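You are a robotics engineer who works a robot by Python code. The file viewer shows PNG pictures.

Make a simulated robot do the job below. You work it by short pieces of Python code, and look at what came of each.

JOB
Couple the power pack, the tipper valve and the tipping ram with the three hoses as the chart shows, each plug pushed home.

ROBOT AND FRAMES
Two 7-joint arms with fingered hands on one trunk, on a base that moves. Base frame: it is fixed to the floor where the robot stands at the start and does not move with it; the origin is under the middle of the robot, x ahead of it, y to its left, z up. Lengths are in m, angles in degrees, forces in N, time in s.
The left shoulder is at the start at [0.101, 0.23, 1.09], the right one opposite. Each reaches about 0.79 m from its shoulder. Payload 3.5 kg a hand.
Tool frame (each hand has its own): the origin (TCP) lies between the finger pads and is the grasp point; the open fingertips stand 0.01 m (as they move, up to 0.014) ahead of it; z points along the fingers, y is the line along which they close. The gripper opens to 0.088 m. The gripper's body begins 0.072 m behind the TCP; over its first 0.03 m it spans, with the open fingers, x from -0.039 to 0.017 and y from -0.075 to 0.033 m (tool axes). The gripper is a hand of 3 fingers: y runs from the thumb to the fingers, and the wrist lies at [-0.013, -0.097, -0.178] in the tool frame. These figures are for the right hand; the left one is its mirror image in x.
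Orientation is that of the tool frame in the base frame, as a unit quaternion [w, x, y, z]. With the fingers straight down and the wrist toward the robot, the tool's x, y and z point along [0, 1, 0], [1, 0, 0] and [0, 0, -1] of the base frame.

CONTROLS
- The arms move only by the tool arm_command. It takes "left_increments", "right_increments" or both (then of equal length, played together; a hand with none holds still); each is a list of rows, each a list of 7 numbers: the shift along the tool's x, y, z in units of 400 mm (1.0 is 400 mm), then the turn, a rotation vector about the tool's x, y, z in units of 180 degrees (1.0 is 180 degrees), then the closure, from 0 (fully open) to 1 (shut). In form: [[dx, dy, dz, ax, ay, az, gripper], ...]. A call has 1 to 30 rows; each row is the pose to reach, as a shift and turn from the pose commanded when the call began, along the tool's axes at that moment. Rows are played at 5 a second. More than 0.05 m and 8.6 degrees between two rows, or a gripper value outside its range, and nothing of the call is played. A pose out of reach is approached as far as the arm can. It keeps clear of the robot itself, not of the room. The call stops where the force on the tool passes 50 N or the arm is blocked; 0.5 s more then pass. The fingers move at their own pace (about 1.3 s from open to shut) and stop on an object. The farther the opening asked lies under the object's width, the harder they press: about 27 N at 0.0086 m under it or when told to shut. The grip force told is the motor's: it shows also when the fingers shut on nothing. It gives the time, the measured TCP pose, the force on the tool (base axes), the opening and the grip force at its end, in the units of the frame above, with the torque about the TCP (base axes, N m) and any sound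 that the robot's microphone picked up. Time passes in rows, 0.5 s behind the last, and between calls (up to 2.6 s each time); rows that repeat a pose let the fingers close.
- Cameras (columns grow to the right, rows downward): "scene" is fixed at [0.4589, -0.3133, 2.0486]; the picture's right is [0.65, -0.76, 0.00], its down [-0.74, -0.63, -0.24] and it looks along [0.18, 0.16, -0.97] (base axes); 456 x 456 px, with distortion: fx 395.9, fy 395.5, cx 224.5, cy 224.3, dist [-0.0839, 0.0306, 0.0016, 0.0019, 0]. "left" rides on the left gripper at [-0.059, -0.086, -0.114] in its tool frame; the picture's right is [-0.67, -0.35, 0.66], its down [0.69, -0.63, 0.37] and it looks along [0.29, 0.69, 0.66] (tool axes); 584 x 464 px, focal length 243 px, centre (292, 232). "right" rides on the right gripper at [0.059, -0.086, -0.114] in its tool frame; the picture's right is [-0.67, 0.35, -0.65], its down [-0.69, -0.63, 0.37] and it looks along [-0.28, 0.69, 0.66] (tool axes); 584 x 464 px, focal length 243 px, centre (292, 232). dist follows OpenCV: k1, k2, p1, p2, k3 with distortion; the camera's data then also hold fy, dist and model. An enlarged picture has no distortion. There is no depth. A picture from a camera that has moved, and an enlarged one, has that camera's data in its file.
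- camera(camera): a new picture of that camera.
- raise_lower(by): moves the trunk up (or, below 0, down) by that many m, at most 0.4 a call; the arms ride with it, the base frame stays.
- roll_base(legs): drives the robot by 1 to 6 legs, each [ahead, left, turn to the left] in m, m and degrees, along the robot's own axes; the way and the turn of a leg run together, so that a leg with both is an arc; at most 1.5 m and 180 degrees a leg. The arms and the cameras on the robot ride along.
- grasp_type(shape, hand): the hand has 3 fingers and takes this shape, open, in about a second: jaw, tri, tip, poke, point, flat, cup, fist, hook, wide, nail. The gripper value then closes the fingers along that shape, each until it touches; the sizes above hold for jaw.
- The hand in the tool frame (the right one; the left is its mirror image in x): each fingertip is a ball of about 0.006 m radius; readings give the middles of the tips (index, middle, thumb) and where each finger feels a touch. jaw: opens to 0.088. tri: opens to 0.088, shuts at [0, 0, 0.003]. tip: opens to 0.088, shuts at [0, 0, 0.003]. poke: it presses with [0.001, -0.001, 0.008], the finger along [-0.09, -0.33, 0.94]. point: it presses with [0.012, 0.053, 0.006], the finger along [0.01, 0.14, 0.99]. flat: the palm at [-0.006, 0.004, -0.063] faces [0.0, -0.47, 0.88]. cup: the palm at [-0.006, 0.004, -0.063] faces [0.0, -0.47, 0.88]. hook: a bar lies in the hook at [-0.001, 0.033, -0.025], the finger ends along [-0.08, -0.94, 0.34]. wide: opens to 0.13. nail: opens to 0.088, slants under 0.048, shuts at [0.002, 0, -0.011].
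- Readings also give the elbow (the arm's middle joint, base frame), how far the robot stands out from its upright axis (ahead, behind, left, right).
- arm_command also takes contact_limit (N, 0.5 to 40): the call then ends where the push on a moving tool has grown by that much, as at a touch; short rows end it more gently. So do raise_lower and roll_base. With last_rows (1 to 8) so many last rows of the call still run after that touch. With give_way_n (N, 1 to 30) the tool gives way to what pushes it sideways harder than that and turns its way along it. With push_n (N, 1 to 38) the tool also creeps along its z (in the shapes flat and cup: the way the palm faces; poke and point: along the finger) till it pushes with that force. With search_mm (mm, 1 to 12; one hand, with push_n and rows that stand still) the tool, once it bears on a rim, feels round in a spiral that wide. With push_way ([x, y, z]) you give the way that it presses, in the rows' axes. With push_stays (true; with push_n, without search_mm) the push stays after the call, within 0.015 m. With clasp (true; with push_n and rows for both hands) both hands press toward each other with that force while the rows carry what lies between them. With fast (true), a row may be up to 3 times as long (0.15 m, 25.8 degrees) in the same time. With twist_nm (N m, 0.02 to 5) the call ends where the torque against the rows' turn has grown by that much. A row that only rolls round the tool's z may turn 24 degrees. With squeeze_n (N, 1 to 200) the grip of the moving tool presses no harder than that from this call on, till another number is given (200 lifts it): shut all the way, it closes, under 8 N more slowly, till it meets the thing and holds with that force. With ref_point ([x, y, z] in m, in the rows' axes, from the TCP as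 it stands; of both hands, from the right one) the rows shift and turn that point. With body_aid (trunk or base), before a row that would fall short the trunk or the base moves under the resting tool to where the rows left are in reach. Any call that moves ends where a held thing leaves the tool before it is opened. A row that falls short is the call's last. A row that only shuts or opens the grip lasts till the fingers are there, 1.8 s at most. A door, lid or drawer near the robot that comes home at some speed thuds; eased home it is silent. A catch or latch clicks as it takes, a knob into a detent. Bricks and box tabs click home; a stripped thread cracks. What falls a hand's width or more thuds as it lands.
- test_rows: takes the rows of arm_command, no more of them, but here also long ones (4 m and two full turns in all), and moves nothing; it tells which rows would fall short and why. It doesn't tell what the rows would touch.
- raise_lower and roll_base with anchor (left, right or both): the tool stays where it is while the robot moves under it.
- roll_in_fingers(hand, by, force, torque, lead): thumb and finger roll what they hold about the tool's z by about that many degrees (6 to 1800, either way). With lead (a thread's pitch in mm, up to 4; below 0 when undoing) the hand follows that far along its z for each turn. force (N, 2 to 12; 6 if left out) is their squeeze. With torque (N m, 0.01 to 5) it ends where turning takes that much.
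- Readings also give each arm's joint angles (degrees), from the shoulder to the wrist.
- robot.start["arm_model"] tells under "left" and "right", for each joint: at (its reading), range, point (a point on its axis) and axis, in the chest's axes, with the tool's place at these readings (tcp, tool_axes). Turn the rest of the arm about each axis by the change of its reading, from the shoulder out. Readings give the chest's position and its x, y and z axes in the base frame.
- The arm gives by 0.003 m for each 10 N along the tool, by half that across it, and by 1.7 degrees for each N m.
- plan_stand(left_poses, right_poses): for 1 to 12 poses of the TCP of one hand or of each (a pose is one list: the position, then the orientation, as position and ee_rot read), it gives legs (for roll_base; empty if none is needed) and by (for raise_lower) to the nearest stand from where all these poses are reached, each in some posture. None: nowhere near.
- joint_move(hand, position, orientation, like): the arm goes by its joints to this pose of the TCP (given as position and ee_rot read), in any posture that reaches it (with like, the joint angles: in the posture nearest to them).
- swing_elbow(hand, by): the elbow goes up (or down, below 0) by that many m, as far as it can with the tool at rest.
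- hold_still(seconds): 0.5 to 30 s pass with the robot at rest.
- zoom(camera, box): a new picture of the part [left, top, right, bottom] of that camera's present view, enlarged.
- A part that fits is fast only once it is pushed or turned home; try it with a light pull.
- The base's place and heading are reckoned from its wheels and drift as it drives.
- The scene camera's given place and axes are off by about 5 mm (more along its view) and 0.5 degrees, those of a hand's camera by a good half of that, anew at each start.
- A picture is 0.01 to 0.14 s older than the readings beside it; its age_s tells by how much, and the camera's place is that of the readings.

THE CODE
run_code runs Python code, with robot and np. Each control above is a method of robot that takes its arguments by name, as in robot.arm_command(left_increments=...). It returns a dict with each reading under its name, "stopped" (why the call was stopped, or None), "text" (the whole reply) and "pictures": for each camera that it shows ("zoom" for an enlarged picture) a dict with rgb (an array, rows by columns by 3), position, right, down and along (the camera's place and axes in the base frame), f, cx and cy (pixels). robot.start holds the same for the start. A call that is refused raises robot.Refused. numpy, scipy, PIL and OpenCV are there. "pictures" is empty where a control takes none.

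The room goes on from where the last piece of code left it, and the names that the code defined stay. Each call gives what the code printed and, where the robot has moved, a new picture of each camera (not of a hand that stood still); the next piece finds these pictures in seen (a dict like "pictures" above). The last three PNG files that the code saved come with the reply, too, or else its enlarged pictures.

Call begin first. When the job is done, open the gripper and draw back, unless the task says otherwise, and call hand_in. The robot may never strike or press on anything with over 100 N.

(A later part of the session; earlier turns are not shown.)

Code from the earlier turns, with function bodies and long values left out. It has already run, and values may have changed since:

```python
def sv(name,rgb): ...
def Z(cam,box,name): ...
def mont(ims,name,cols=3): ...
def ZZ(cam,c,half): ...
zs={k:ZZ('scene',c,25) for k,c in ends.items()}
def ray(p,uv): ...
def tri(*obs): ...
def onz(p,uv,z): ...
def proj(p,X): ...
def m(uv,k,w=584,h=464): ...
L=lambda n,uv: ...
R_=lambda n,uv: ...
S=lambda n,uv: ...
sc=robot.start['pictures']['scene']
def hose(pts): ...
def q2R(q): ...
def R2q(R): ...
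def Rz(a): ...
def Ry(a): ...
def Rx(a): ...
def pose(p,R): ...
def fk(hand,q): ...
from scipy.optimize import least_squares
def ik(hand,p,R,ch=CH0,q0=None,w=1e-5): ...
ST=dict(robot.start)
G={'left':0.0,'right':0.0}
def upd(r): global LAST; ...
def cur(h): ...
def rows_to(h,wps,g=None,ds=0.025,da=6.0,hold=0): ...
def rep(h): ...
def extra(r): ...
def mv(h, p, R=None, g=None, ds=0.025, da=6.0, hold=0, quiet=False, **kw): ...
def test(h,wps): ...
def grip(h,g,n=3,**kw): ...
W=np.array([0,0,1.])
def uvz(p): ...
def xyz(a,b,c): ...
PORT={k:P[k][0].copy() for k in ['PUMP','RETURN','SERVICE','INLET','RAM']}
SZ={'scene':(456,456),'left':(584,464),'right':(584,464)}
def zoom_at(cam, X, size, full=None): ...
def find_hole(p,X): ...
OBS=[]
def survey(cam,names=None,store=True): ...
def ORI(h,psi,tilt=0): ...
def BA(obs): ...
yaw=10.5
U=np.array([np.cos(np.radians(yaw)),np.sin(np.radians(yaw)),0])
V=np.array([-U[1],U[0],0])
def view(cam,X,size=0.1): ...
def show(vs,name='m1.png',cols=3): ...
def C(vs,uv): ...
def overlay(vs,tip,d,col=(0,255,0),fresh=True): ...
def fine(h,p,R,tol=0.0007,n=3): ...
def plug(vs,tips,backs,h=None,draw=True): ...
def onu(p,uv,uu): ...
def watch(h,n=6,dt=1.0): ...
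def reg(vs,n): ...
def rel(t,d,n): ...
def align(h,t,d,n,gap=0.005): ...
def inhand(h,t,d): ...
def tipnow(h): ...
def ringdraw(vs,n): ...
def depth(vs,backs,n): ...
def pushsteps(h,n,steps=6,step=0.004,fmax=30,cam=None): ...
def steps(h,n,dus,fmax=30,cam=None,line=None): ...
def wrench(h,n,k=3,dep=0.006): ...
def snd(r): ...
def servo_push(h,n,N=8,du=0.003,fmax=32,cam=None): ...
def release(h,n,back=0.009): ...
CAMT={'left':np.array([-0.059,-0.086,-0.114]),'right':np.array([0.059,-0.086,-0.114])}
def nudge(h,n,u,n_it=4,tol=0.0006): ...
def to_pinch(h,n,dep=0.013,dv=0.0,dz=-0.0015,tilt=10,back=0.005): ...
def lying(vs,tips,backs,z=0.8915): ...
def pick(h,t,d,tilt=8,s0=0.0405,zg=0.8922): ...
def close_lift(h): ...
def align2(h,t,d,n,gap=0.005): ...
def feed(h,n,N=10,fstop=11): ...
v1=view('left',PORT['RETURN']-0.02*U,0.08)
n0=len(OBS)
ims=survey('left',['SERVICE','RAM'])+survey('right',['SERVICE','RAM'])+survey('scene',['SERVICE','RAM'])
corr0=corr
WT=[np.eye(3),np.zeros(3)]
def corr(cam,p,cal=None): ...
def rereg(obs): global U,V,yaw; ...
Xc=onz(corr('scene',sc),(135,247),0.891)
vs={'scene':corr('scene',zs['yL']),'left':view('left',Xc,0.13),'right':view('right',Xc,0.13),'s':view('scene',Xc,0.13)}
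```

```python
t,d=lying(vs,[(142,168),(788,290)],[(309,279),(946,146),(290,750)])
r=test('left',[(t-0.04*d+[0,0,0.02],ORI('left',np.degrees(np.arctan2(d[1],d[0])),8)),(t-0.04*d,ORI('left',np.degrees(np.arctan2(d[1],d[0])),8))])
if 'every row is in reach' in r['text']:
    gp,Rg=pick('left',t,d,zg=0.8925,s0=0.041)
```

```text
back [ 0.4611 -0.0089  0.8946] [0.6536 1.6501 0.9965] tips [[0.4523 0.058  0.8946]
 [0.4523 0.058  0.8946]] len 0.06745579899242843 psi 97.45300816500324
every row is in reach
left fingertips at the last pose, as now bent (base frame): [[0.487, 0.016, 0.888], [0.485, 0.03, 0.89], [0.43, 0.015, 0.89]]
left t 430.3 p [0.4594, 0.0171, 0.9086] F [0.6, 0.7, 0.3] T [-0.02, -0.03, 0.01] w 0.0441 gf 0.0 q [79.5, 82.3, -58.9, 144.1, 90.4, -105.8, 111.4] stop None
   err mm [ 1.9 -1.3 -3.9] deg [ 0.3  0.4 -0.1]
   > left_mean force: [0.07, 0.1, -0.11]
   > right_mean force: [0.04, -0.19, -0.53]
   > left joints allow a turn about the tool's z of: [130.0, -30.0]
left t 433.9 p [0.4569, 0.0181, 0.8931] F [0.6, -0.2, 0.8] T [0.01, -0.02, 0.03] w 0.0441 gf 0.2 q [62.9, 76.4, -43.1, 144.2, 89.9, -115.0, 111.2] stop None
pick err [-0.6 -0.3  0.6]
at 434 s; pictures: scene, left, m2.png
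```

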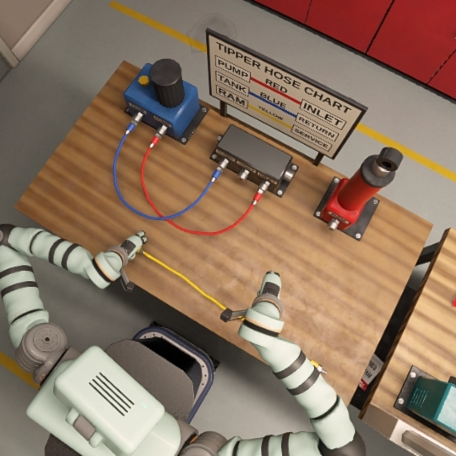

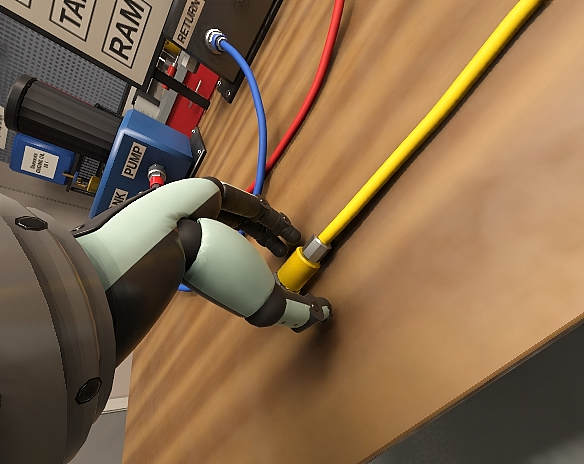

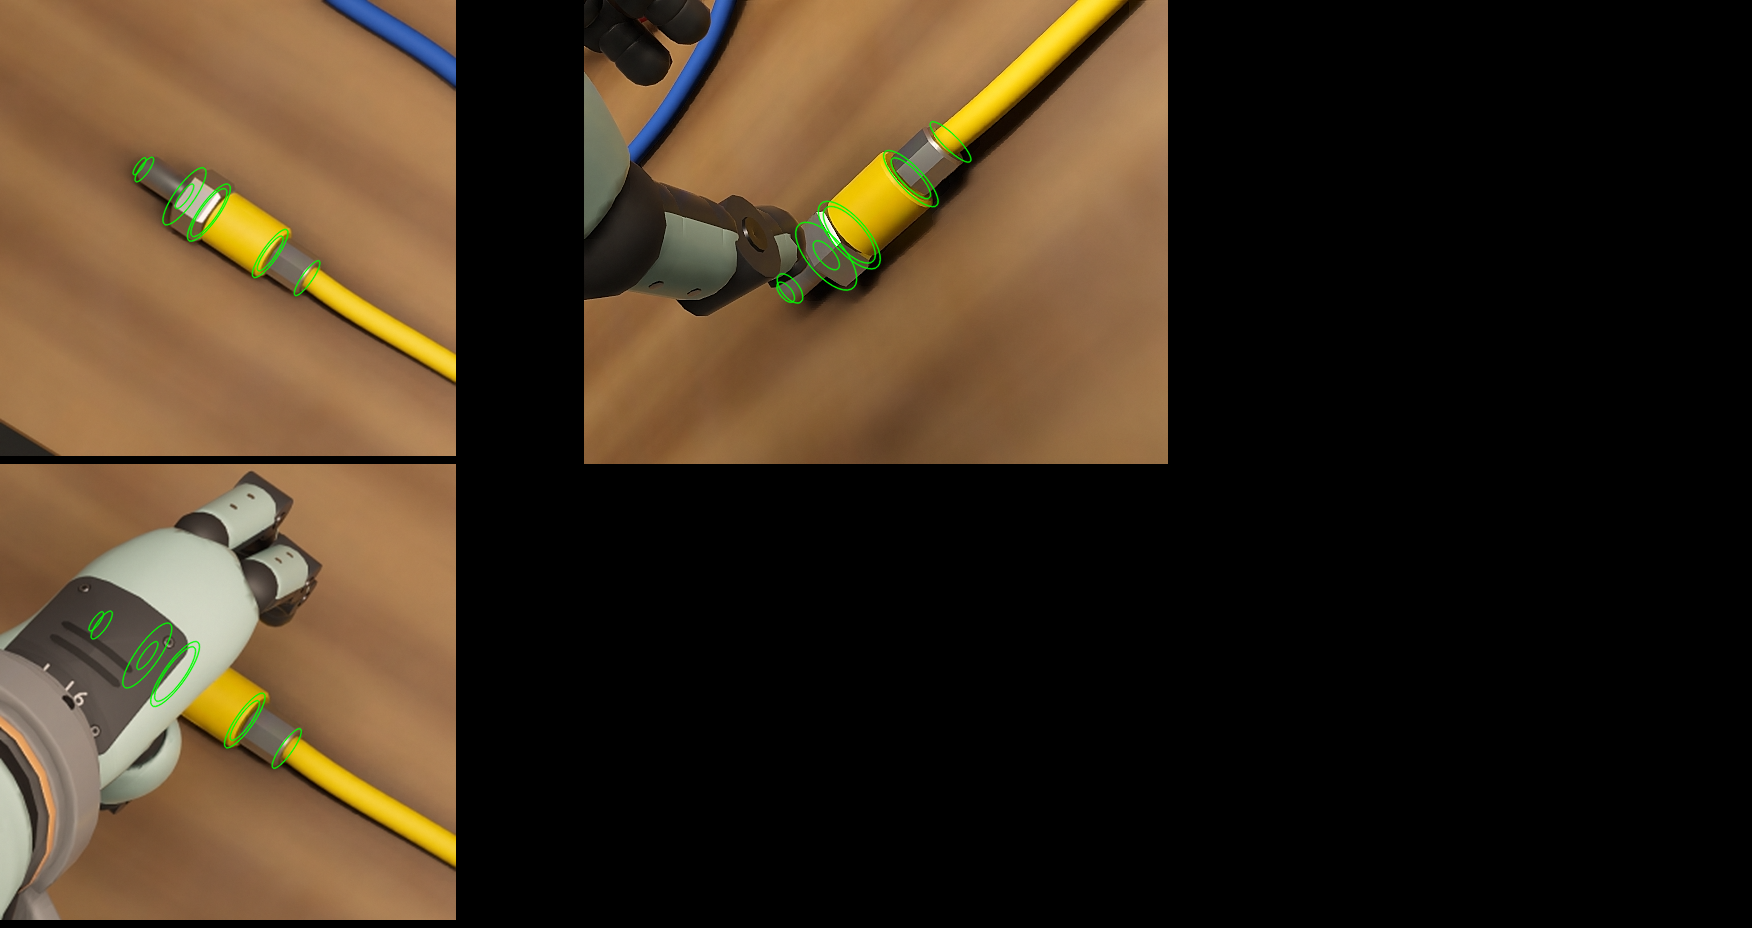

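```python
print(ST['left_elbow'],uvz(np.array(ST['left_elbow'])))
close_lift('left')
mv('left',xyz(0.465,-0.075,0.94),ORI('left',92,8),ds=0.01,da=4)
mv('left',xyz(0.50,-0.13,0.99),ORI('left',65,8),ds=0.01,da=4)
print(uvz(np.array(ST['left_elbow'])))
r=upd(robot.roll_base(legs=[[0.125,0,0]],contact_limit=12));print(ST['robot x, y, heading'],ST['stopped']);rep('left');rep('right')
print(uvz(np.r_[ST['robot x, y, heading'][:2],0]))
```

```text
[0.2417, 0.2582, 1.0499] [0.2843 0.2104 1.0499]
left t 435.3 p [0.4569, 0.018, 0.8931] F [-0.2, -0.4, -0.8] T [0.01, 0.0, -0.01] w 0.0255 gf 0.1 q [62.9, 76.3, -43.1, 144.2, 89.9, -115.0, 111.3] stop None
   tips [[-0.0075, 0.0182, 0.0028], [0.0072, 0.0194, 0.0025], [0.0007, -0.0188, 0.0013]]
   > left_mean force: [0.04, 0.07, -0.16]
   > right_mean force: [0.04, 0.26, 0.1]
   > left joints allow a turn about the tool's z of: [140.0, -30.0]
left t 436.9 p [0.4569, 0.0181, 0.8929] F [-0.6, -1.1, 0.0] T [0.0, 0.0, 0.0] w 0.0145 gf 14.2 q [62.9, 76.3, -43.1, 144.2, 89.8, -115.0, 111.3] stop None
   tips [[-0.0083, 0.0118, 0.0029], [0.0071, 0.0118, 0.0026], [-0.0001, -0.0137, 0.0016]]
   > left_mean force: [-0.01, 0.11, 0.11]
   > left_touch: [[-0.0079, 0.0083, 0.0032], [0.0067, 0.0092, 0.0033], [-0.0004, -0.0096, 0.0019]]
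   > right_mean force: [-0.07, 0.17, 0.06]
   > left joints allow a turn about the tool's z of: [140.0, -30.0]
left t 438.1 p [0.4567, 0.0175, 0.9073] F [-0.2, -0.7, -0.3] T [-0.02, 0.0, 0.0] w 0.0145 gf 13.4 q [63.9, 75.9, -40.0, 144.3, 94.9, -118.4, 112.4] stop None
   err mm [-0.2 -0.6  2.4] deg [0. 0. 0.]
   > left_touch: [[-0.0073, 0.0085, 0.0036], [0.0069, 0.009, 0.0034], [-0.0003, -0.0101, 0.002]]
   > left joints allow a turn about the tool's z of: [130.0, -30.0]
[[-0.0083, 0.0118, 0.0029], [0.0071, 0.0118, 0.0026], [-0.0001, -0.0137, 0.0016]] [[-0.0081, 0.0077, 0.0032], [0.0075, 0.0093, 0.0027], [-0.0005, -0.0116, 0.0017]] 0.0145 14.2
[[-0.0083, 0.0118, 0.0029], [0.0071, 0.0118, 0.0026], [-0.0001, -0.0137, 0.0016]] [[-0.0079, 0.0074, 0.0031], [0.0067, 0.0077, 0.0024], [-0.0003, -0.0111, 0.0021]] 0.0145 14.1
[[-0.0083, 0.0118, 0.0029], [0.0071, 0.0118, 0.0026], [-0.0001, -0.0137, 0.0016]] [[-0.0082, 0.0084, 0.0033], [0.0071, 0.0079, 0.0041], [-0.0008, -0.0116, 0.0018]] 0.0145 14.5
left t 441.5 p [0.4704, 0.0114, 0.9372] F [-0.2, 0.8, -0.5] T [-0.01, 0.0, 0.01] w 0.0145 gf 13.6 q [68.0, 75.7, -36.9, 141.2, 99.5, -116.4, 104.6] stop None
   err mm [-0.5  1.3 -2.8] deg [-0.  -0.3  0.3]
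   > left_touch: [[-0.0074, 0.0076, 0.0029], [0.0071, 0.0079, 0.0024], [-0.0001, -0.0106, 0.0011]]
   > left joints allow a turn about the tool's z of: [120.0, -40.0]
left t 443.7 p [0.5164, -0.0377, 0.9908] F [0.7, 0.4, -0.4] T [0.01, -0.04, -0.01] w 0.0145 gf 14.0 q [73.7, 64.5, -29.5, 127.8, 106.9, -110.6, 70.7] stop None
   err mm [ 1.2 -0.   0.8] deg [-0.2  0.2 -0. ]
   > left_touch: [[-0.0076, 0.0084, 0.0034], [0.0067, 0.0093, 0.0036], [0.0001, -0.0118, 0.0018]]
   > left joints allow a turn about the tool's z of: [90.0, -120.0]
[0.3368 0.1646 1.044 ]
[0.183, -0.255, 9.1] None
left t 446.8 p [0.6362, -0.0193, 0.9901] F [-0.9, 0.3, -0.4] T [-0.02, 0.02, 0.01] w 0.0137 gf 14.0 q [73.6, 64.6, -29.4, 127.9, 106.8, -110.6, 70.7] stop None
right t 446.8 p [0.7119, -0.3291, 1.0789] F [0.7, -0.4, 0.3] T [0.0, 0.02, 0.01] w 0.0347 gf 0.1 q [120.9, 75.4, -73.9, 116.7, 115.6, -98.0, 88.3] stop None
[ 0.134  -0.2838  0.    ]
at 447 s; pictures: scene, right, left, m1.png
```

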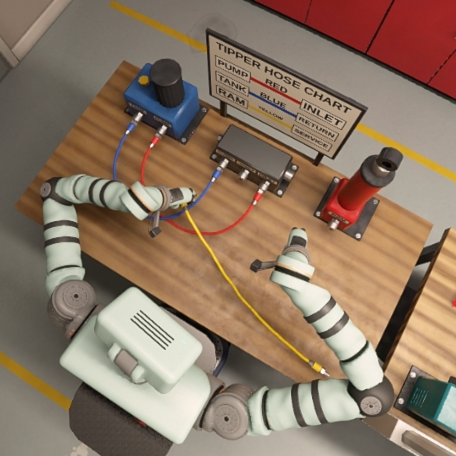

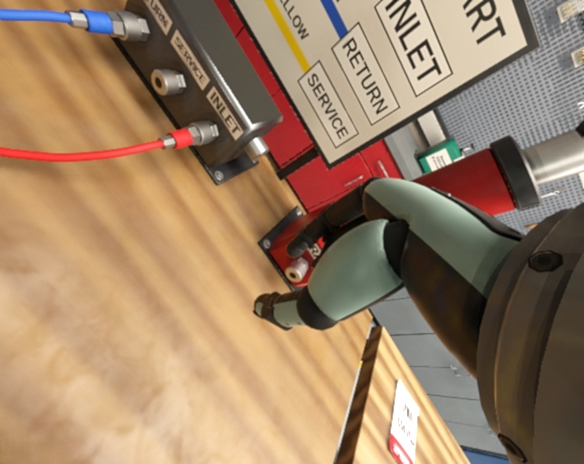

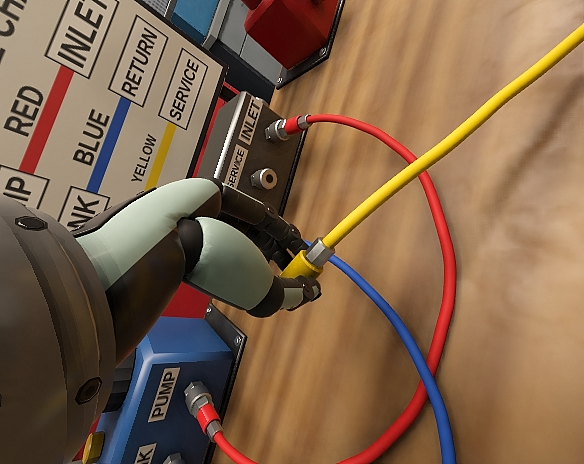

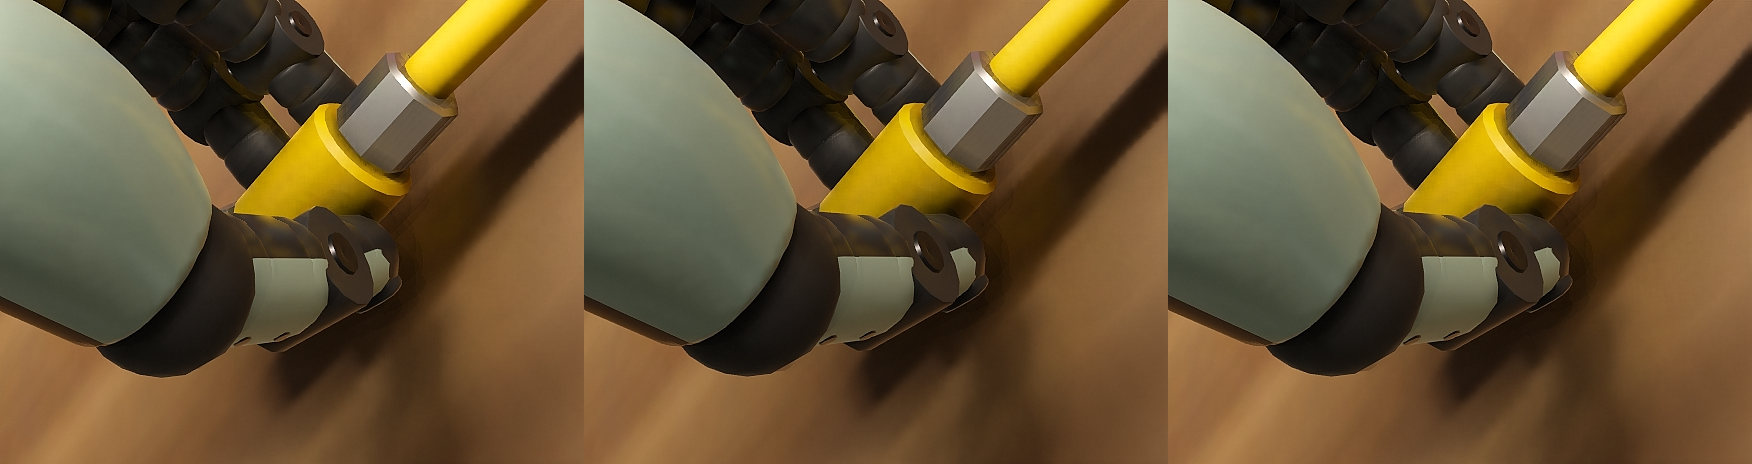

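```python
n0=len(OBS);STAND=2
survey('left',['SERVICE','RAM']);survey('right',['SERVICE','RAM'])
mv('right',xyz(0.715,-0.48,1.04),ORI('right',-14,0),hold=2);survey('right',['SERVICE','RAM'])
upd(robot.swing_elbow(hand='left',by=0.06));print(ST['left_elbow'],ST['stopped'])
mv('left',xyz(0.665,-0.215,0.97),ORI('left',25,8),ds=0.01,da=4,hold=1);survey('left',['SERVICE','RAM'])
rereg(OBS[n0:])
tgt=PORT['SERVICE']-(0.02+0.041)*U+[0,0,0.002]
mv('left',tgt,ORI('left',yaw-2,6),ds=0.01,da=4,hold=2)
vs={c:view(c,PORT['SERVICE']-0.035*U,0.125) for c in SZ};show(vs);print(ST['left_fingertips'],ST['left_elbow'])
```

```text
right t 449.4 p [0.7908, -0.3451, 1.0393] F [-0.4, 0.0, -0.1] T [-0.03, -0.01, 0.02] w 0.0347 gf 0.0 q [96.6, 68.6, -55.8, 84.4, 139.6, -88.8, -0.8] stop None
   err mm [ 1.  -1.9 -0.7] deg [0.4 0.1 0.1]
   > left_mean force: [-0.2, -0.69, -0.63]
   > left_touch: [[-0.0082, 0.0079, 0.0024], [0.0066, 0.0082, 0.0031], [-0.0012, -0.0107, 0.0015]]
   > right_mean force: [0.61, -0.18, 0.0]
   > right joints allow a turn about the tool's z of: [160.0, -40.0]
[0.4043, 0.2523, 1.1027] None
left t 453.6 p [0.6933, -0.0896, 0.9721] F [-0.3, -0.1, 0.5] T [0.02, -0.01, -0.02] w 0.0136 gf 14.2 q [82.6, 56.2, -42.8, 107.0, 113.6, -87.0, 15.1] stop None
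   err mm [0.4 1.9 2.1] deg [-0.   0.   0.1]
   > left_touch: [[-0.0074, 0.0082, 0.0034], [0.0069, 0.0093, 0.0036], [-0.0006, -0.01, 0.0018]]
   > left joints allow a turn about the tool's z of: [70.0, -160.0]
drift mm,mm,deg [-1.9027  1.0673 -0.1581] res [3.001  0.2325 0.9    1.2773 1.6003 0.8917]
left t 455.6 p [0.7477, -0.0987, 0.9418] F [0.4, -0.2, -0.8] T [-0.03, -0.04, 0.0] w 0.0139 gf 13.8 q [83.6, 44.4, -42.6, 83.9, 123.6, -93.6, -12.2] stop None
   err mm [-0.9 -0.9 -1.4] deg [-0.1 -0.2  0. ]
   > left_mean force: [0.53, 0.02, -0.73]
   > left_touch: [[-0.0083, 0.0088, 0.0028], [0.0064, 0.0082, 0.003], [0.0, -0.01, 0.0027]]
   > right_mean force: [0.09, -0.02, 0.32]
   > left joints allow a turn about the tool's z of: [60.0, -180.0]
[[-0.0083, 0.0118, 0.0029], [0.0071, 0.0118, 0.0026], [-0.0016, -0.0139, 0.0023]] [0.502, 0.1574, 1.0286]
at 456 s; pictures: scene, right, left, m1.png
```

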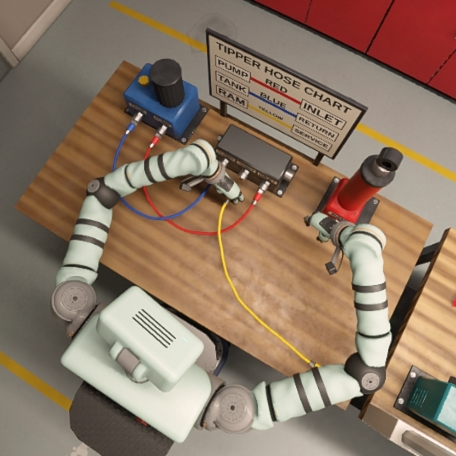

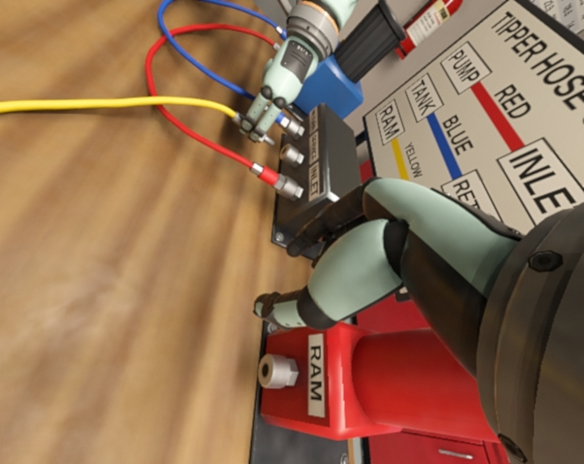

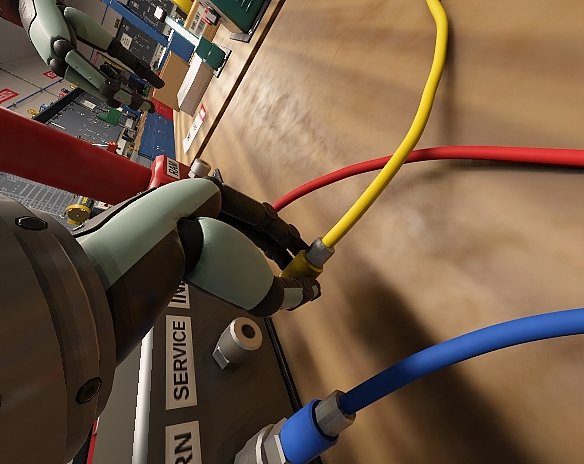

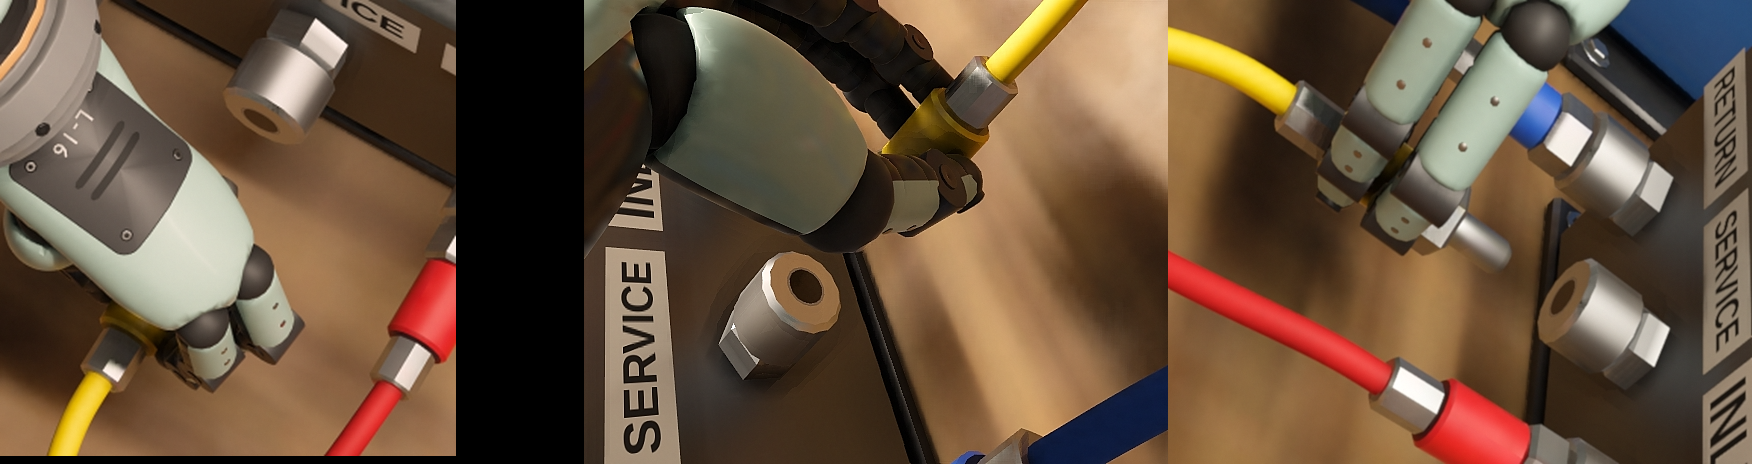

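```python
reg(vs,'SERVICE')
Rr=ORI('right',yaw-35,10); pr=xyz(0.665,-0.37,1.27)-Rr@CAMT['right'];print(uvz(pr))
mv('right',xyz(0.71,-0.42,1.15),ORI('right',yaw-30,5),quiet=True)
mv('right',pr,Rr,hold=2)
v2={'right':view('right',PORT['SERVICE']-0.035*U,0.125)};reg(v2,'SERVICE');vs['r2']=v2['right'];show({'a':v2['right']},'m1.png',1)
```

```text
scene shift mm [0.1 0.1]
left shift mm [ 0.1 -3.5]
right shift mm [ 0.1 -1.4]
[ 0.7781 -0.3442  1.168 ]
right t 458.8 p [0.8302, -0.2002, 1.1713] F [-0.6, 0.1, -0.2] T [0.02, 0.0, 0.03] w 0.0347 gf 0.0 q [123.3, 41.8, -63.0, 54.5, 127.4, -95.0, 14.0] stop None
   err mm [3.3 0.3 3.3] deg [ 0.4 -0.3 -0. ]
   > left_mean force: [-0.54, 0.01, -0.47]
   > left_touch: [[-0.008, 0.0084, 0.003], [0.006, 0.0092, 0.0025], [-0.002, -0.0099, 0.0015]]
   > right_mean force: [0.41, 0.29, 0.18]
   > right joints allow a turn about the tool's z of: [110.0, -20.0]
right shift mm [ 1.4 -0.4]
at 459 s; pictures: scene, right, m1.png
```

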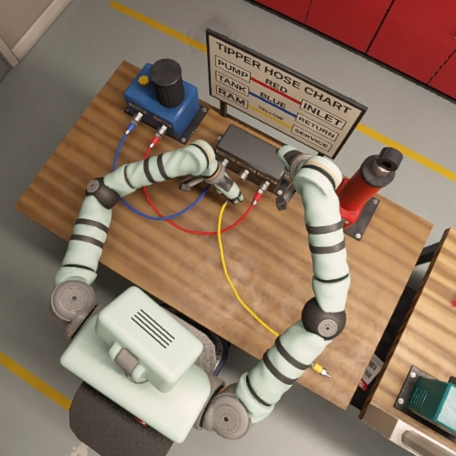

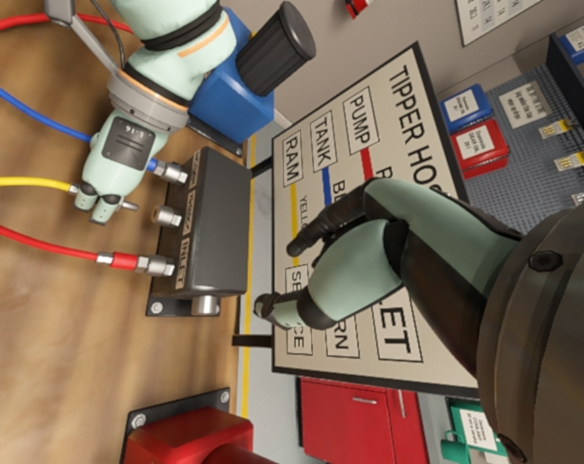

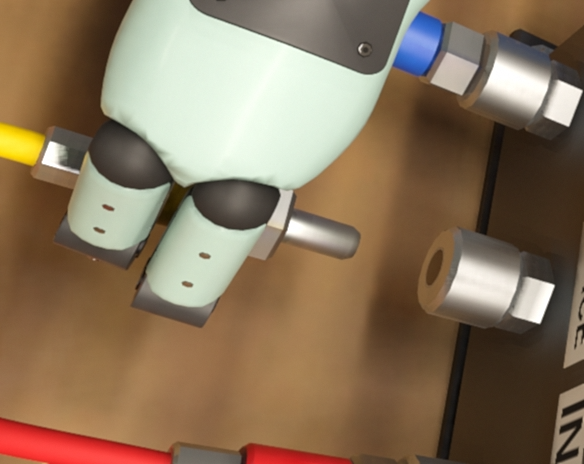

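```python
t,d=plug(vs,[(1505,261),(357,464+244)],[(97,379),(1001,70),(1286,103),(40,464+152)],'left',draw=False);rel(t,d,'SERVICE')
align2('left',t,d,'SERVICE')
va=view('right',PORT['SERVICE']-0.015*U,0.07)
mv('right',xyz(0.71,-0.42,1.15),ORI('right',yaw-30,5),quiet=True)
mv('right',xyz(0.715,-0.48,1.04),ORI('right',-14,0),hold=2)
vs={'right':view('right',PORT['SERVICE']-0.015*U,0.07),'r2':va};reg(vs,'SERVICE');overlay(vs,*tipnow('left'));show(vs)
```

```text
tip [ 0.789  -0.0893  0.9391] [ 0.7606 -0.228   0.9391] [0.4356 0.4356] back [ 0.7211 -0.1017  0.9402] [0.6701 0.4781 0.3523 0.2459] len 0.0691 yaw 10.3 pitch -0.9
 in hand: tip [ 0.0415 -0.0038  0.0061] dir [ 0.9916 -0.0362  0.124 ]
tip rel. to SERVICE mm (u,v,z) [-19.7   1.2  -2.1] yaw err 0.1 pitch -0.9
tip rel. to SERVICE mm (u,v,z) [-5.1  0.3 -0.5] yaw err -0.0 pitch -0.1
left t 462.6 p [0.7626, -0.0972, 0.9417] F [-0.6, -0.2, 0.5] T [0.01, -0.04, 0.0] w 0.0146 gf 13.8 q [84.4, 42.5, -42.5, 79.5, 123.0, -93.8, -15.3] stop None
right t 466.4 p [0.7942, -0.3463, 1.0418] F [-0.3, -0.2, 0.6] T [0.01, -0.03, -0.03] w 0.0347 gf 0.1 q [97.2, 68.4, -55.9, 83.7, 139.8, -89.4, -0.7] stop None
   err mm [ 5.3 -1.   1.8] deg [ 0.3 -0.  -0. ]
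   > left_mean force: [0.09, -0.03, -0.37]
   > left_touch: [[-0.006, 0.0092, 0.0036], [0.008, 0.0095, 0.0024], [0.0009, -0.0098, 0.0017]]
   > right_mean force: [0.14, -0.06, -0.48]
   > right joints allow a turn about the tool's z of: [160.0, -40.0]
right shift mm [-1.  -0.4]
r2 shift mm [ 1.3 -0.6]
at 466 s; pictures: scene, right, left, m1.png
```

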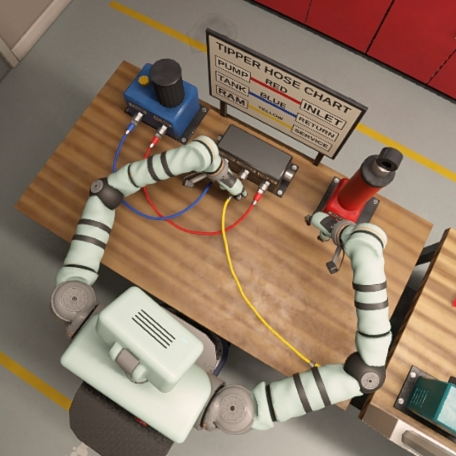

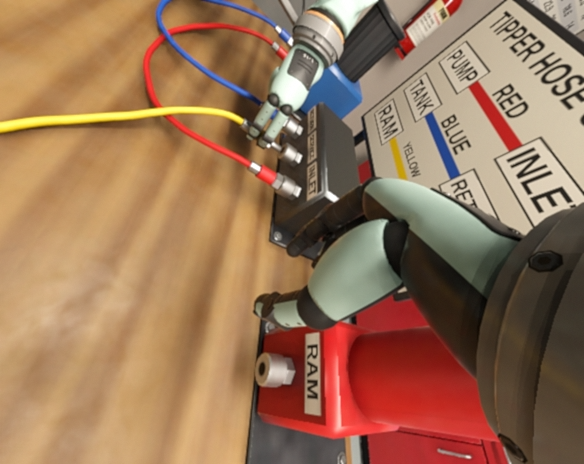

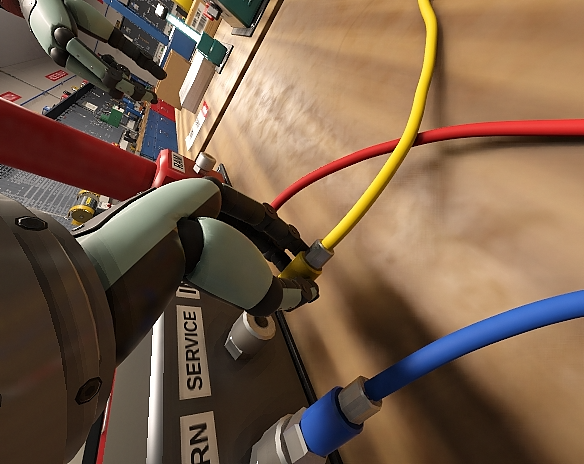

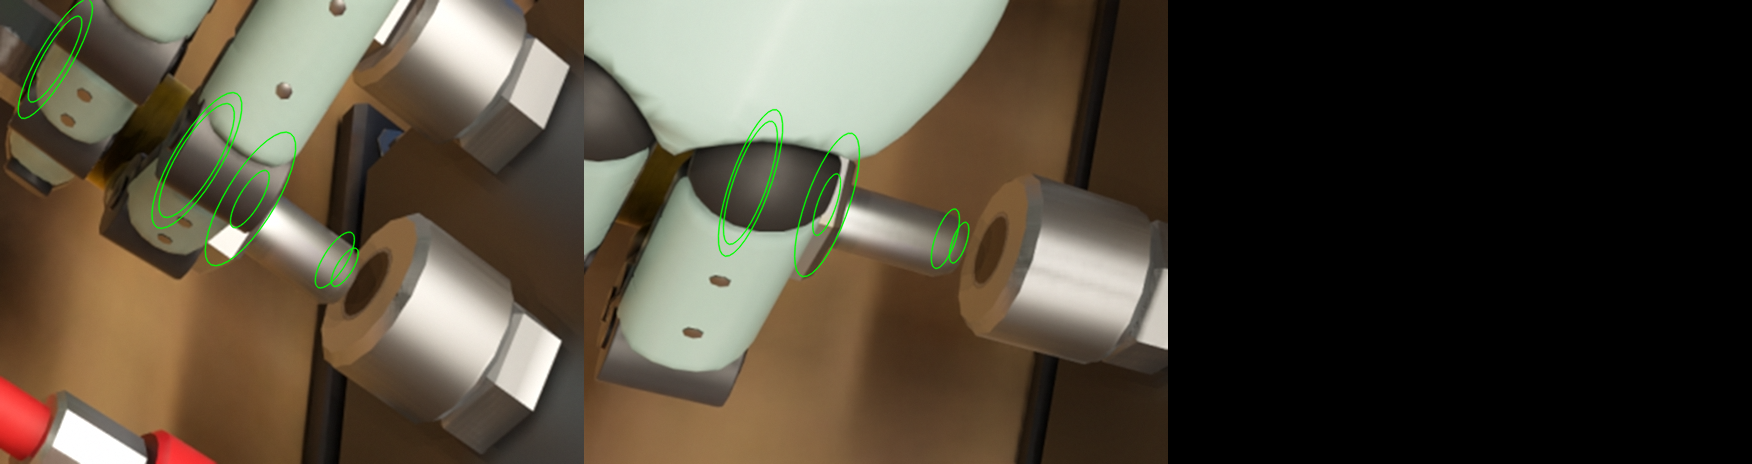

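```python
t2,e=tri(C(vs,(344,280)),C(vs,(957,248)));t,d=tipnow('left');print(uvz(t2-t)*1000,e);rel(t2,d,'SERVICE')
inhand('left',t2,d)
nudge('left','SERVICE',-0.003,n_it=3)
feed('left','SERVICE')
def axis_off(h,n):
    p,R=cur(h); tp=np.array(ST[h+'_fingertips']); c=(tp[:2].mean(0)+tp[2])/2
    e=uvz(p+R@c-PORT[n]); print('finger centre rel. port mm',(e*1000).round(1)); return e
e=axis_off('left','SERVICE')
```

```text
[ 0.819  -0.3421 -1.7079] [0.4273 0.4273]
tip rel. to SERVICE mm (u,v,z) [-3.9 -0.7 -1.2] yaw err -0.0 pitch -0.0
tip rel. to SERVICE mm (u,v,z) [-2.8 -0.7 -0.3] yaw err -0.0 pitch -0.0
0 tip [-1.5 -0.6 -0.1] F [-0.2 -0.1 -0.9] 0.0141
1 tip [0.9 0.6 0.2] F [-2.9  0.1 -1.4] 0.014
2 tip [3.  1.8 1.1] F [-8.6 -0.4 -1.6] 0.0143
finger centre rel. port mm [-40.2   1.2   1.3]
at 472 s; pictures: scene, left, m1.png
```

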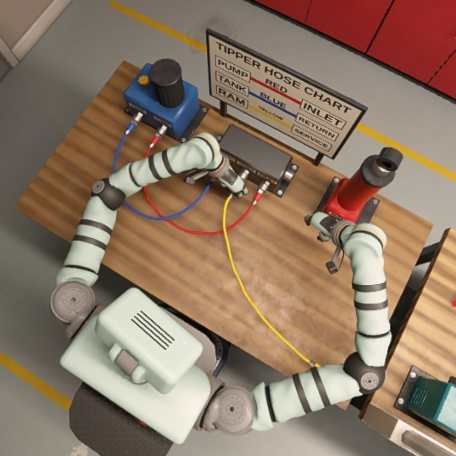

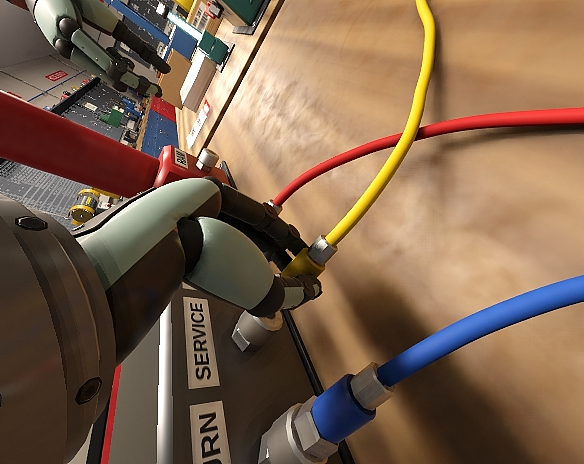

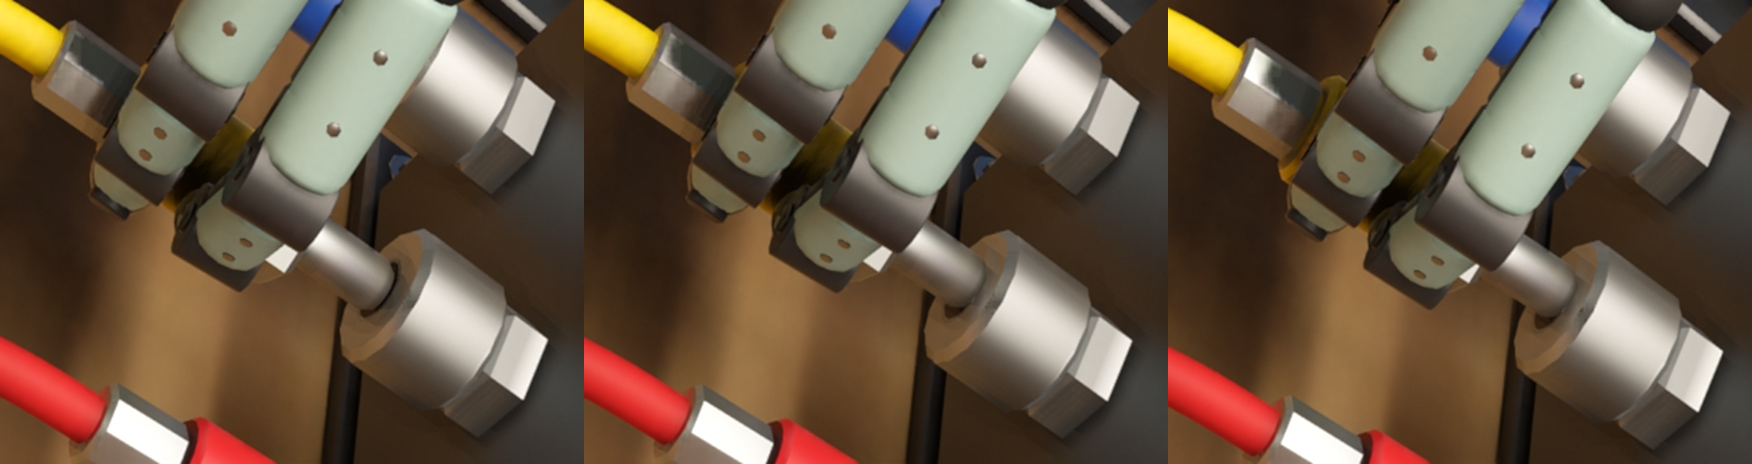

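```python
p,R=cur('left')
mv('left',p-0.007*U-0.001*V-0.001*W,R,ds=0.002,hold=2)
vb=view('right',PORT['SERVICE']-0.012*U,0.06)
mv('right',xyz(0.71,-0.42,1.15),ORI('right',yaw-30,5),quiet=True)
mv('right',pr,Rr,hold=2,quiet=True)
vs={'right':vb,'r2':view('right',PORT['SERVICE']-0.012*U,0.06)};reg(vs,'SERVICE');rel(*tipnow('left'),'SERVICE');show(vs)
```

```text
left t 473.9 p [0.7652, -0.0969, 0.9415] F [-0.5, -0.8, -1.3] T [-0.02, -0.01, 0.02] w 0.0143 gf 13.7 q [84.8, 42.2, -42.4, 78.4, 123.3, -94.2, -15.7] stop None
   err mm [ 2.5 -0.8 -2.5] deg [-0.  -0.   0.2]
   > left_mean force: [-0.06, -0.27, -0.88]
   > left_touch: [[-0.0072, 0.0077, 0.004], [0.0072, 0.0095, 0.0027], [-0.0002, -0.0098, 0.0019]]
   > right_mean force: [-0.26, 0.36, 0.03]
   > left joints allow a turn about the tool's z of: [60.0, -140.0]
right no hole
r2 no hole
tip rel. to SERVICE mm (u,v,z) [-2.1 -0.1 -2. ] yaw err -0.0 pitch -0.0
at 477 s; pictures: scene, right, left, m1.png
```

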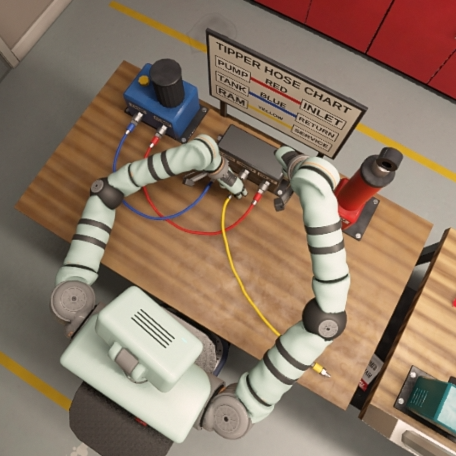

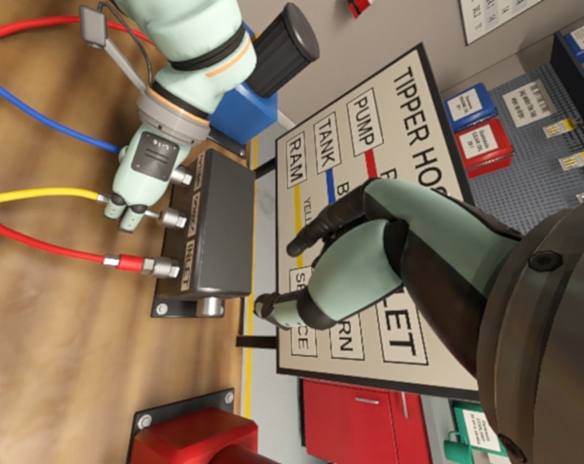

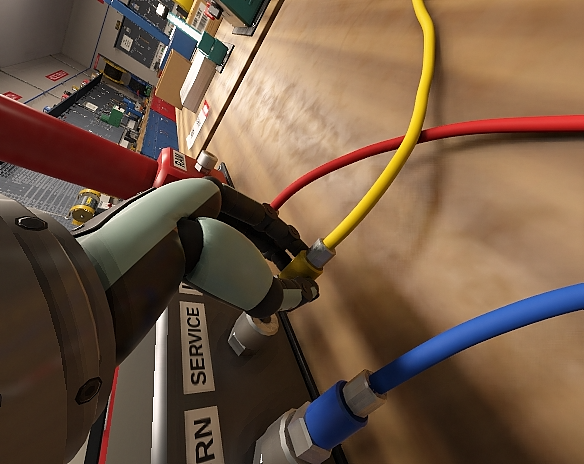

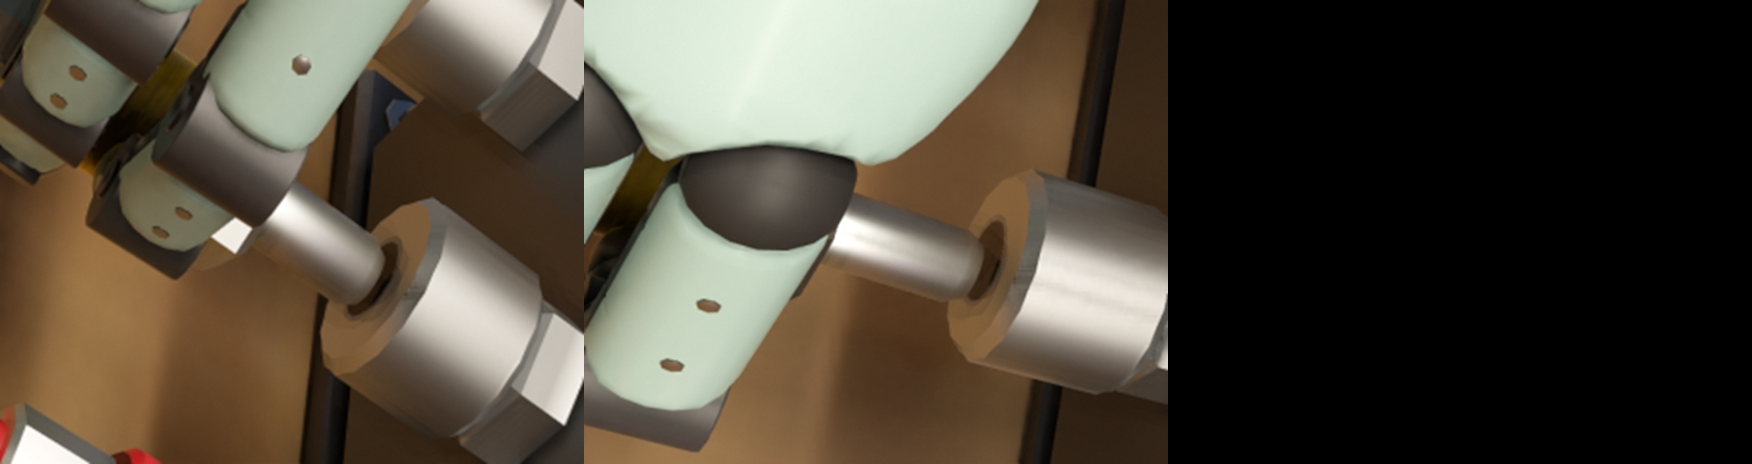

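```python
hc,e1=tri(C(vs,(374,279)),C(vs,(984,258)));t2,e2=tri(C(vs,(367,283)),C(vs,(976,272)));print(uvz(t2-hc)*1000,e1,e2)
t,d=tipnow('left');inhand('left',PORT['SERVICE']+(t2-hc),d)
nudge('left','SERVICE',-0.0015,n_it=3,tol=0.0005)
feed('left','SERVICE')
e=axis_off('left','SERVICE')
```

```text
[-1.1189 -2.3755  0.4575] [0.5049 0.5049] [0.7857 0.7857]
tip rel. to SERVICE mm (u,v,z) [-0.4  0.7  0.2] yaw err -0.0 pitch -0.0
0 tip [ 0.8 -1.  -1. ] F [ 0.1 -0.  -0.6] 0.0143
1 tip [ 4.6 -0.9  0.4] F [ 0.1  0.1 -1. ] 0.0143
2 tip [7.3 0.4 0.6] F [-3.2  0.  -1. ] 0.0143
3 tip [ 9.9 -0.5  1.1] F [-7.7 -1.5 -1.1] 0.0142
4 tip [11.1  0.4  0.3] F [-9.6 -0.5 -1. ] 0.0141
5 tip [12.5 -0.  -0. ] F [-8.4 -0.6 -0.7] 0.0141
6 tip [15.1 -0.5 -0.2] F [-11.   -0.4  -0.6] 0.0141
7 tip [19.1  0.5  0.1] F [-10.4  -1.3  -0.3] 0.0141
finger centre rel. port mm [-24.1   2.   -2.2]
at 489 s; pictures: scene, left, m1.png
```

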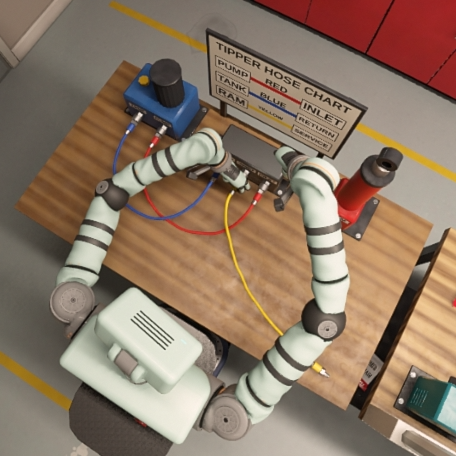

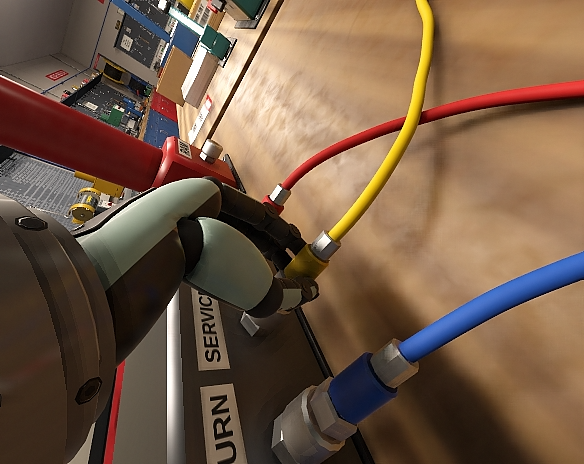

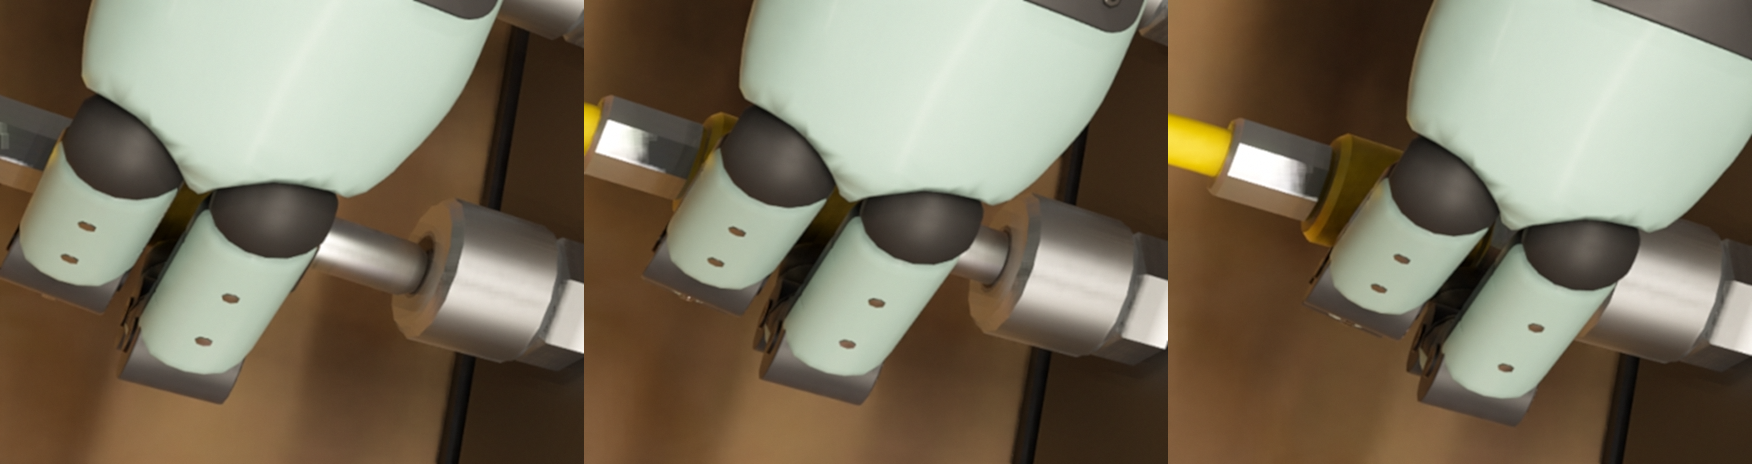

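```python
mv('right',xyz(0.71,-0.42,1.15),ORI('right',yaw-30,5),quiet=True)
mv('right',xyz(0.715,-0.48,1.04),ORI('right',-14,0),hold=1,quiet=True)
to_pinch('left','SERVICE',dep=0.012,dv=0.001,dz=-0.002,back=0.003)
vs={c:view(c,PORT['SERVICE']-0.025*U,0.10) for c in SZ};show(vs)
```

```text
left t 493.8 p [0.7853, -0.091, 0.9419] F [-0.2, -2.2, 2.8] T [-0.03, 0.0, 0.04] w 0.0148 gf 8.2 q [85.8, 39.5, -42.6, 71.0, 123.0, -94.9, -20.4] stop None
left t 495.6 p [0.783, -0.0909, 0.9414] F [0.8, -0.6, 0.0] T [0.0, 0.01, -0.02] w 0.0329 gf 0.1 q [85.7, 39.5, -42.6, 71.0, 123.1, -94.9, -20.5] stop None
   tips [[-0.0068, 0.0223, 0.003], [0.007, 0.0231, 0.0034], [0.0001, -0.0242, 0.0016]]
   > left_mean force: [0.05, -0.55, 0.82]
   > right_mean force: [0.31, -0.04, 0.02]
   > left joints allow a turn about the tool's z of: [50.0, -180.0]
left t 497.2 p [0.7699, -0.0935, 1.0012] F [-0.4, 0.2, -0.4] T [0.01, 0.0, -0.03] w 0.0329 gf 0.0 q [91.2, 42.6, -42.5, 73.8, 129.0, -99.5, -13.6] stop None
left t 500.0 p [0.7702, -0.0936, 1.0014] F [1.2, -0.2, -0.1] T [-0.02, -0.01, -0.01] w 0.0297 gf 0.1 q [91.3, 42.6, -42.5, 73.8, 129.1, -99.5, -13.6] stop None
   tips [[-0.0015, 0.0186, 0.0024], [0.0073, -0.0029, -0.0388], [0.0013, -0.0205, 0.0017]]
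   > left_mean force: [-0.01, -0.01, 0.01]
   > right_mean force: [-0.37, 0.06, -0.16]
   > left joints allow a turn about the tool's z of: [50.0, -180.0]
pinch err [ 0.6 -0.9 -0.9]
left t 506.8 p [0.7608, -0.0955, 0.9416] F [0.6, 0.6, 1.1] T [-0.02, -0.01, -0.01] w 0.0099 gf 17.6 q [82.6, 43.7, -42.5, 83.6, 118.0, -90.6, -13.6] stop None
   tips [[-0.0008, 0.0091, 0.0029], [0.0071, -0.0028, -0.0465], [0.0001, -0.0094, 0.0021]]
   > left_mean force: [0.21, 0.08, 0.76]
   > left_touch: [[-0.0011, 0.0057, 0.0041], -, [0.0002, -0.0072, 0.0036]]
   > right_mean force: [-0.11, 0.26, 0.06]
   > left joints allow a turn about the tool's z of: [70.0, -130.0]
at 507 s; pictures: scene, right, left, m1.png
```

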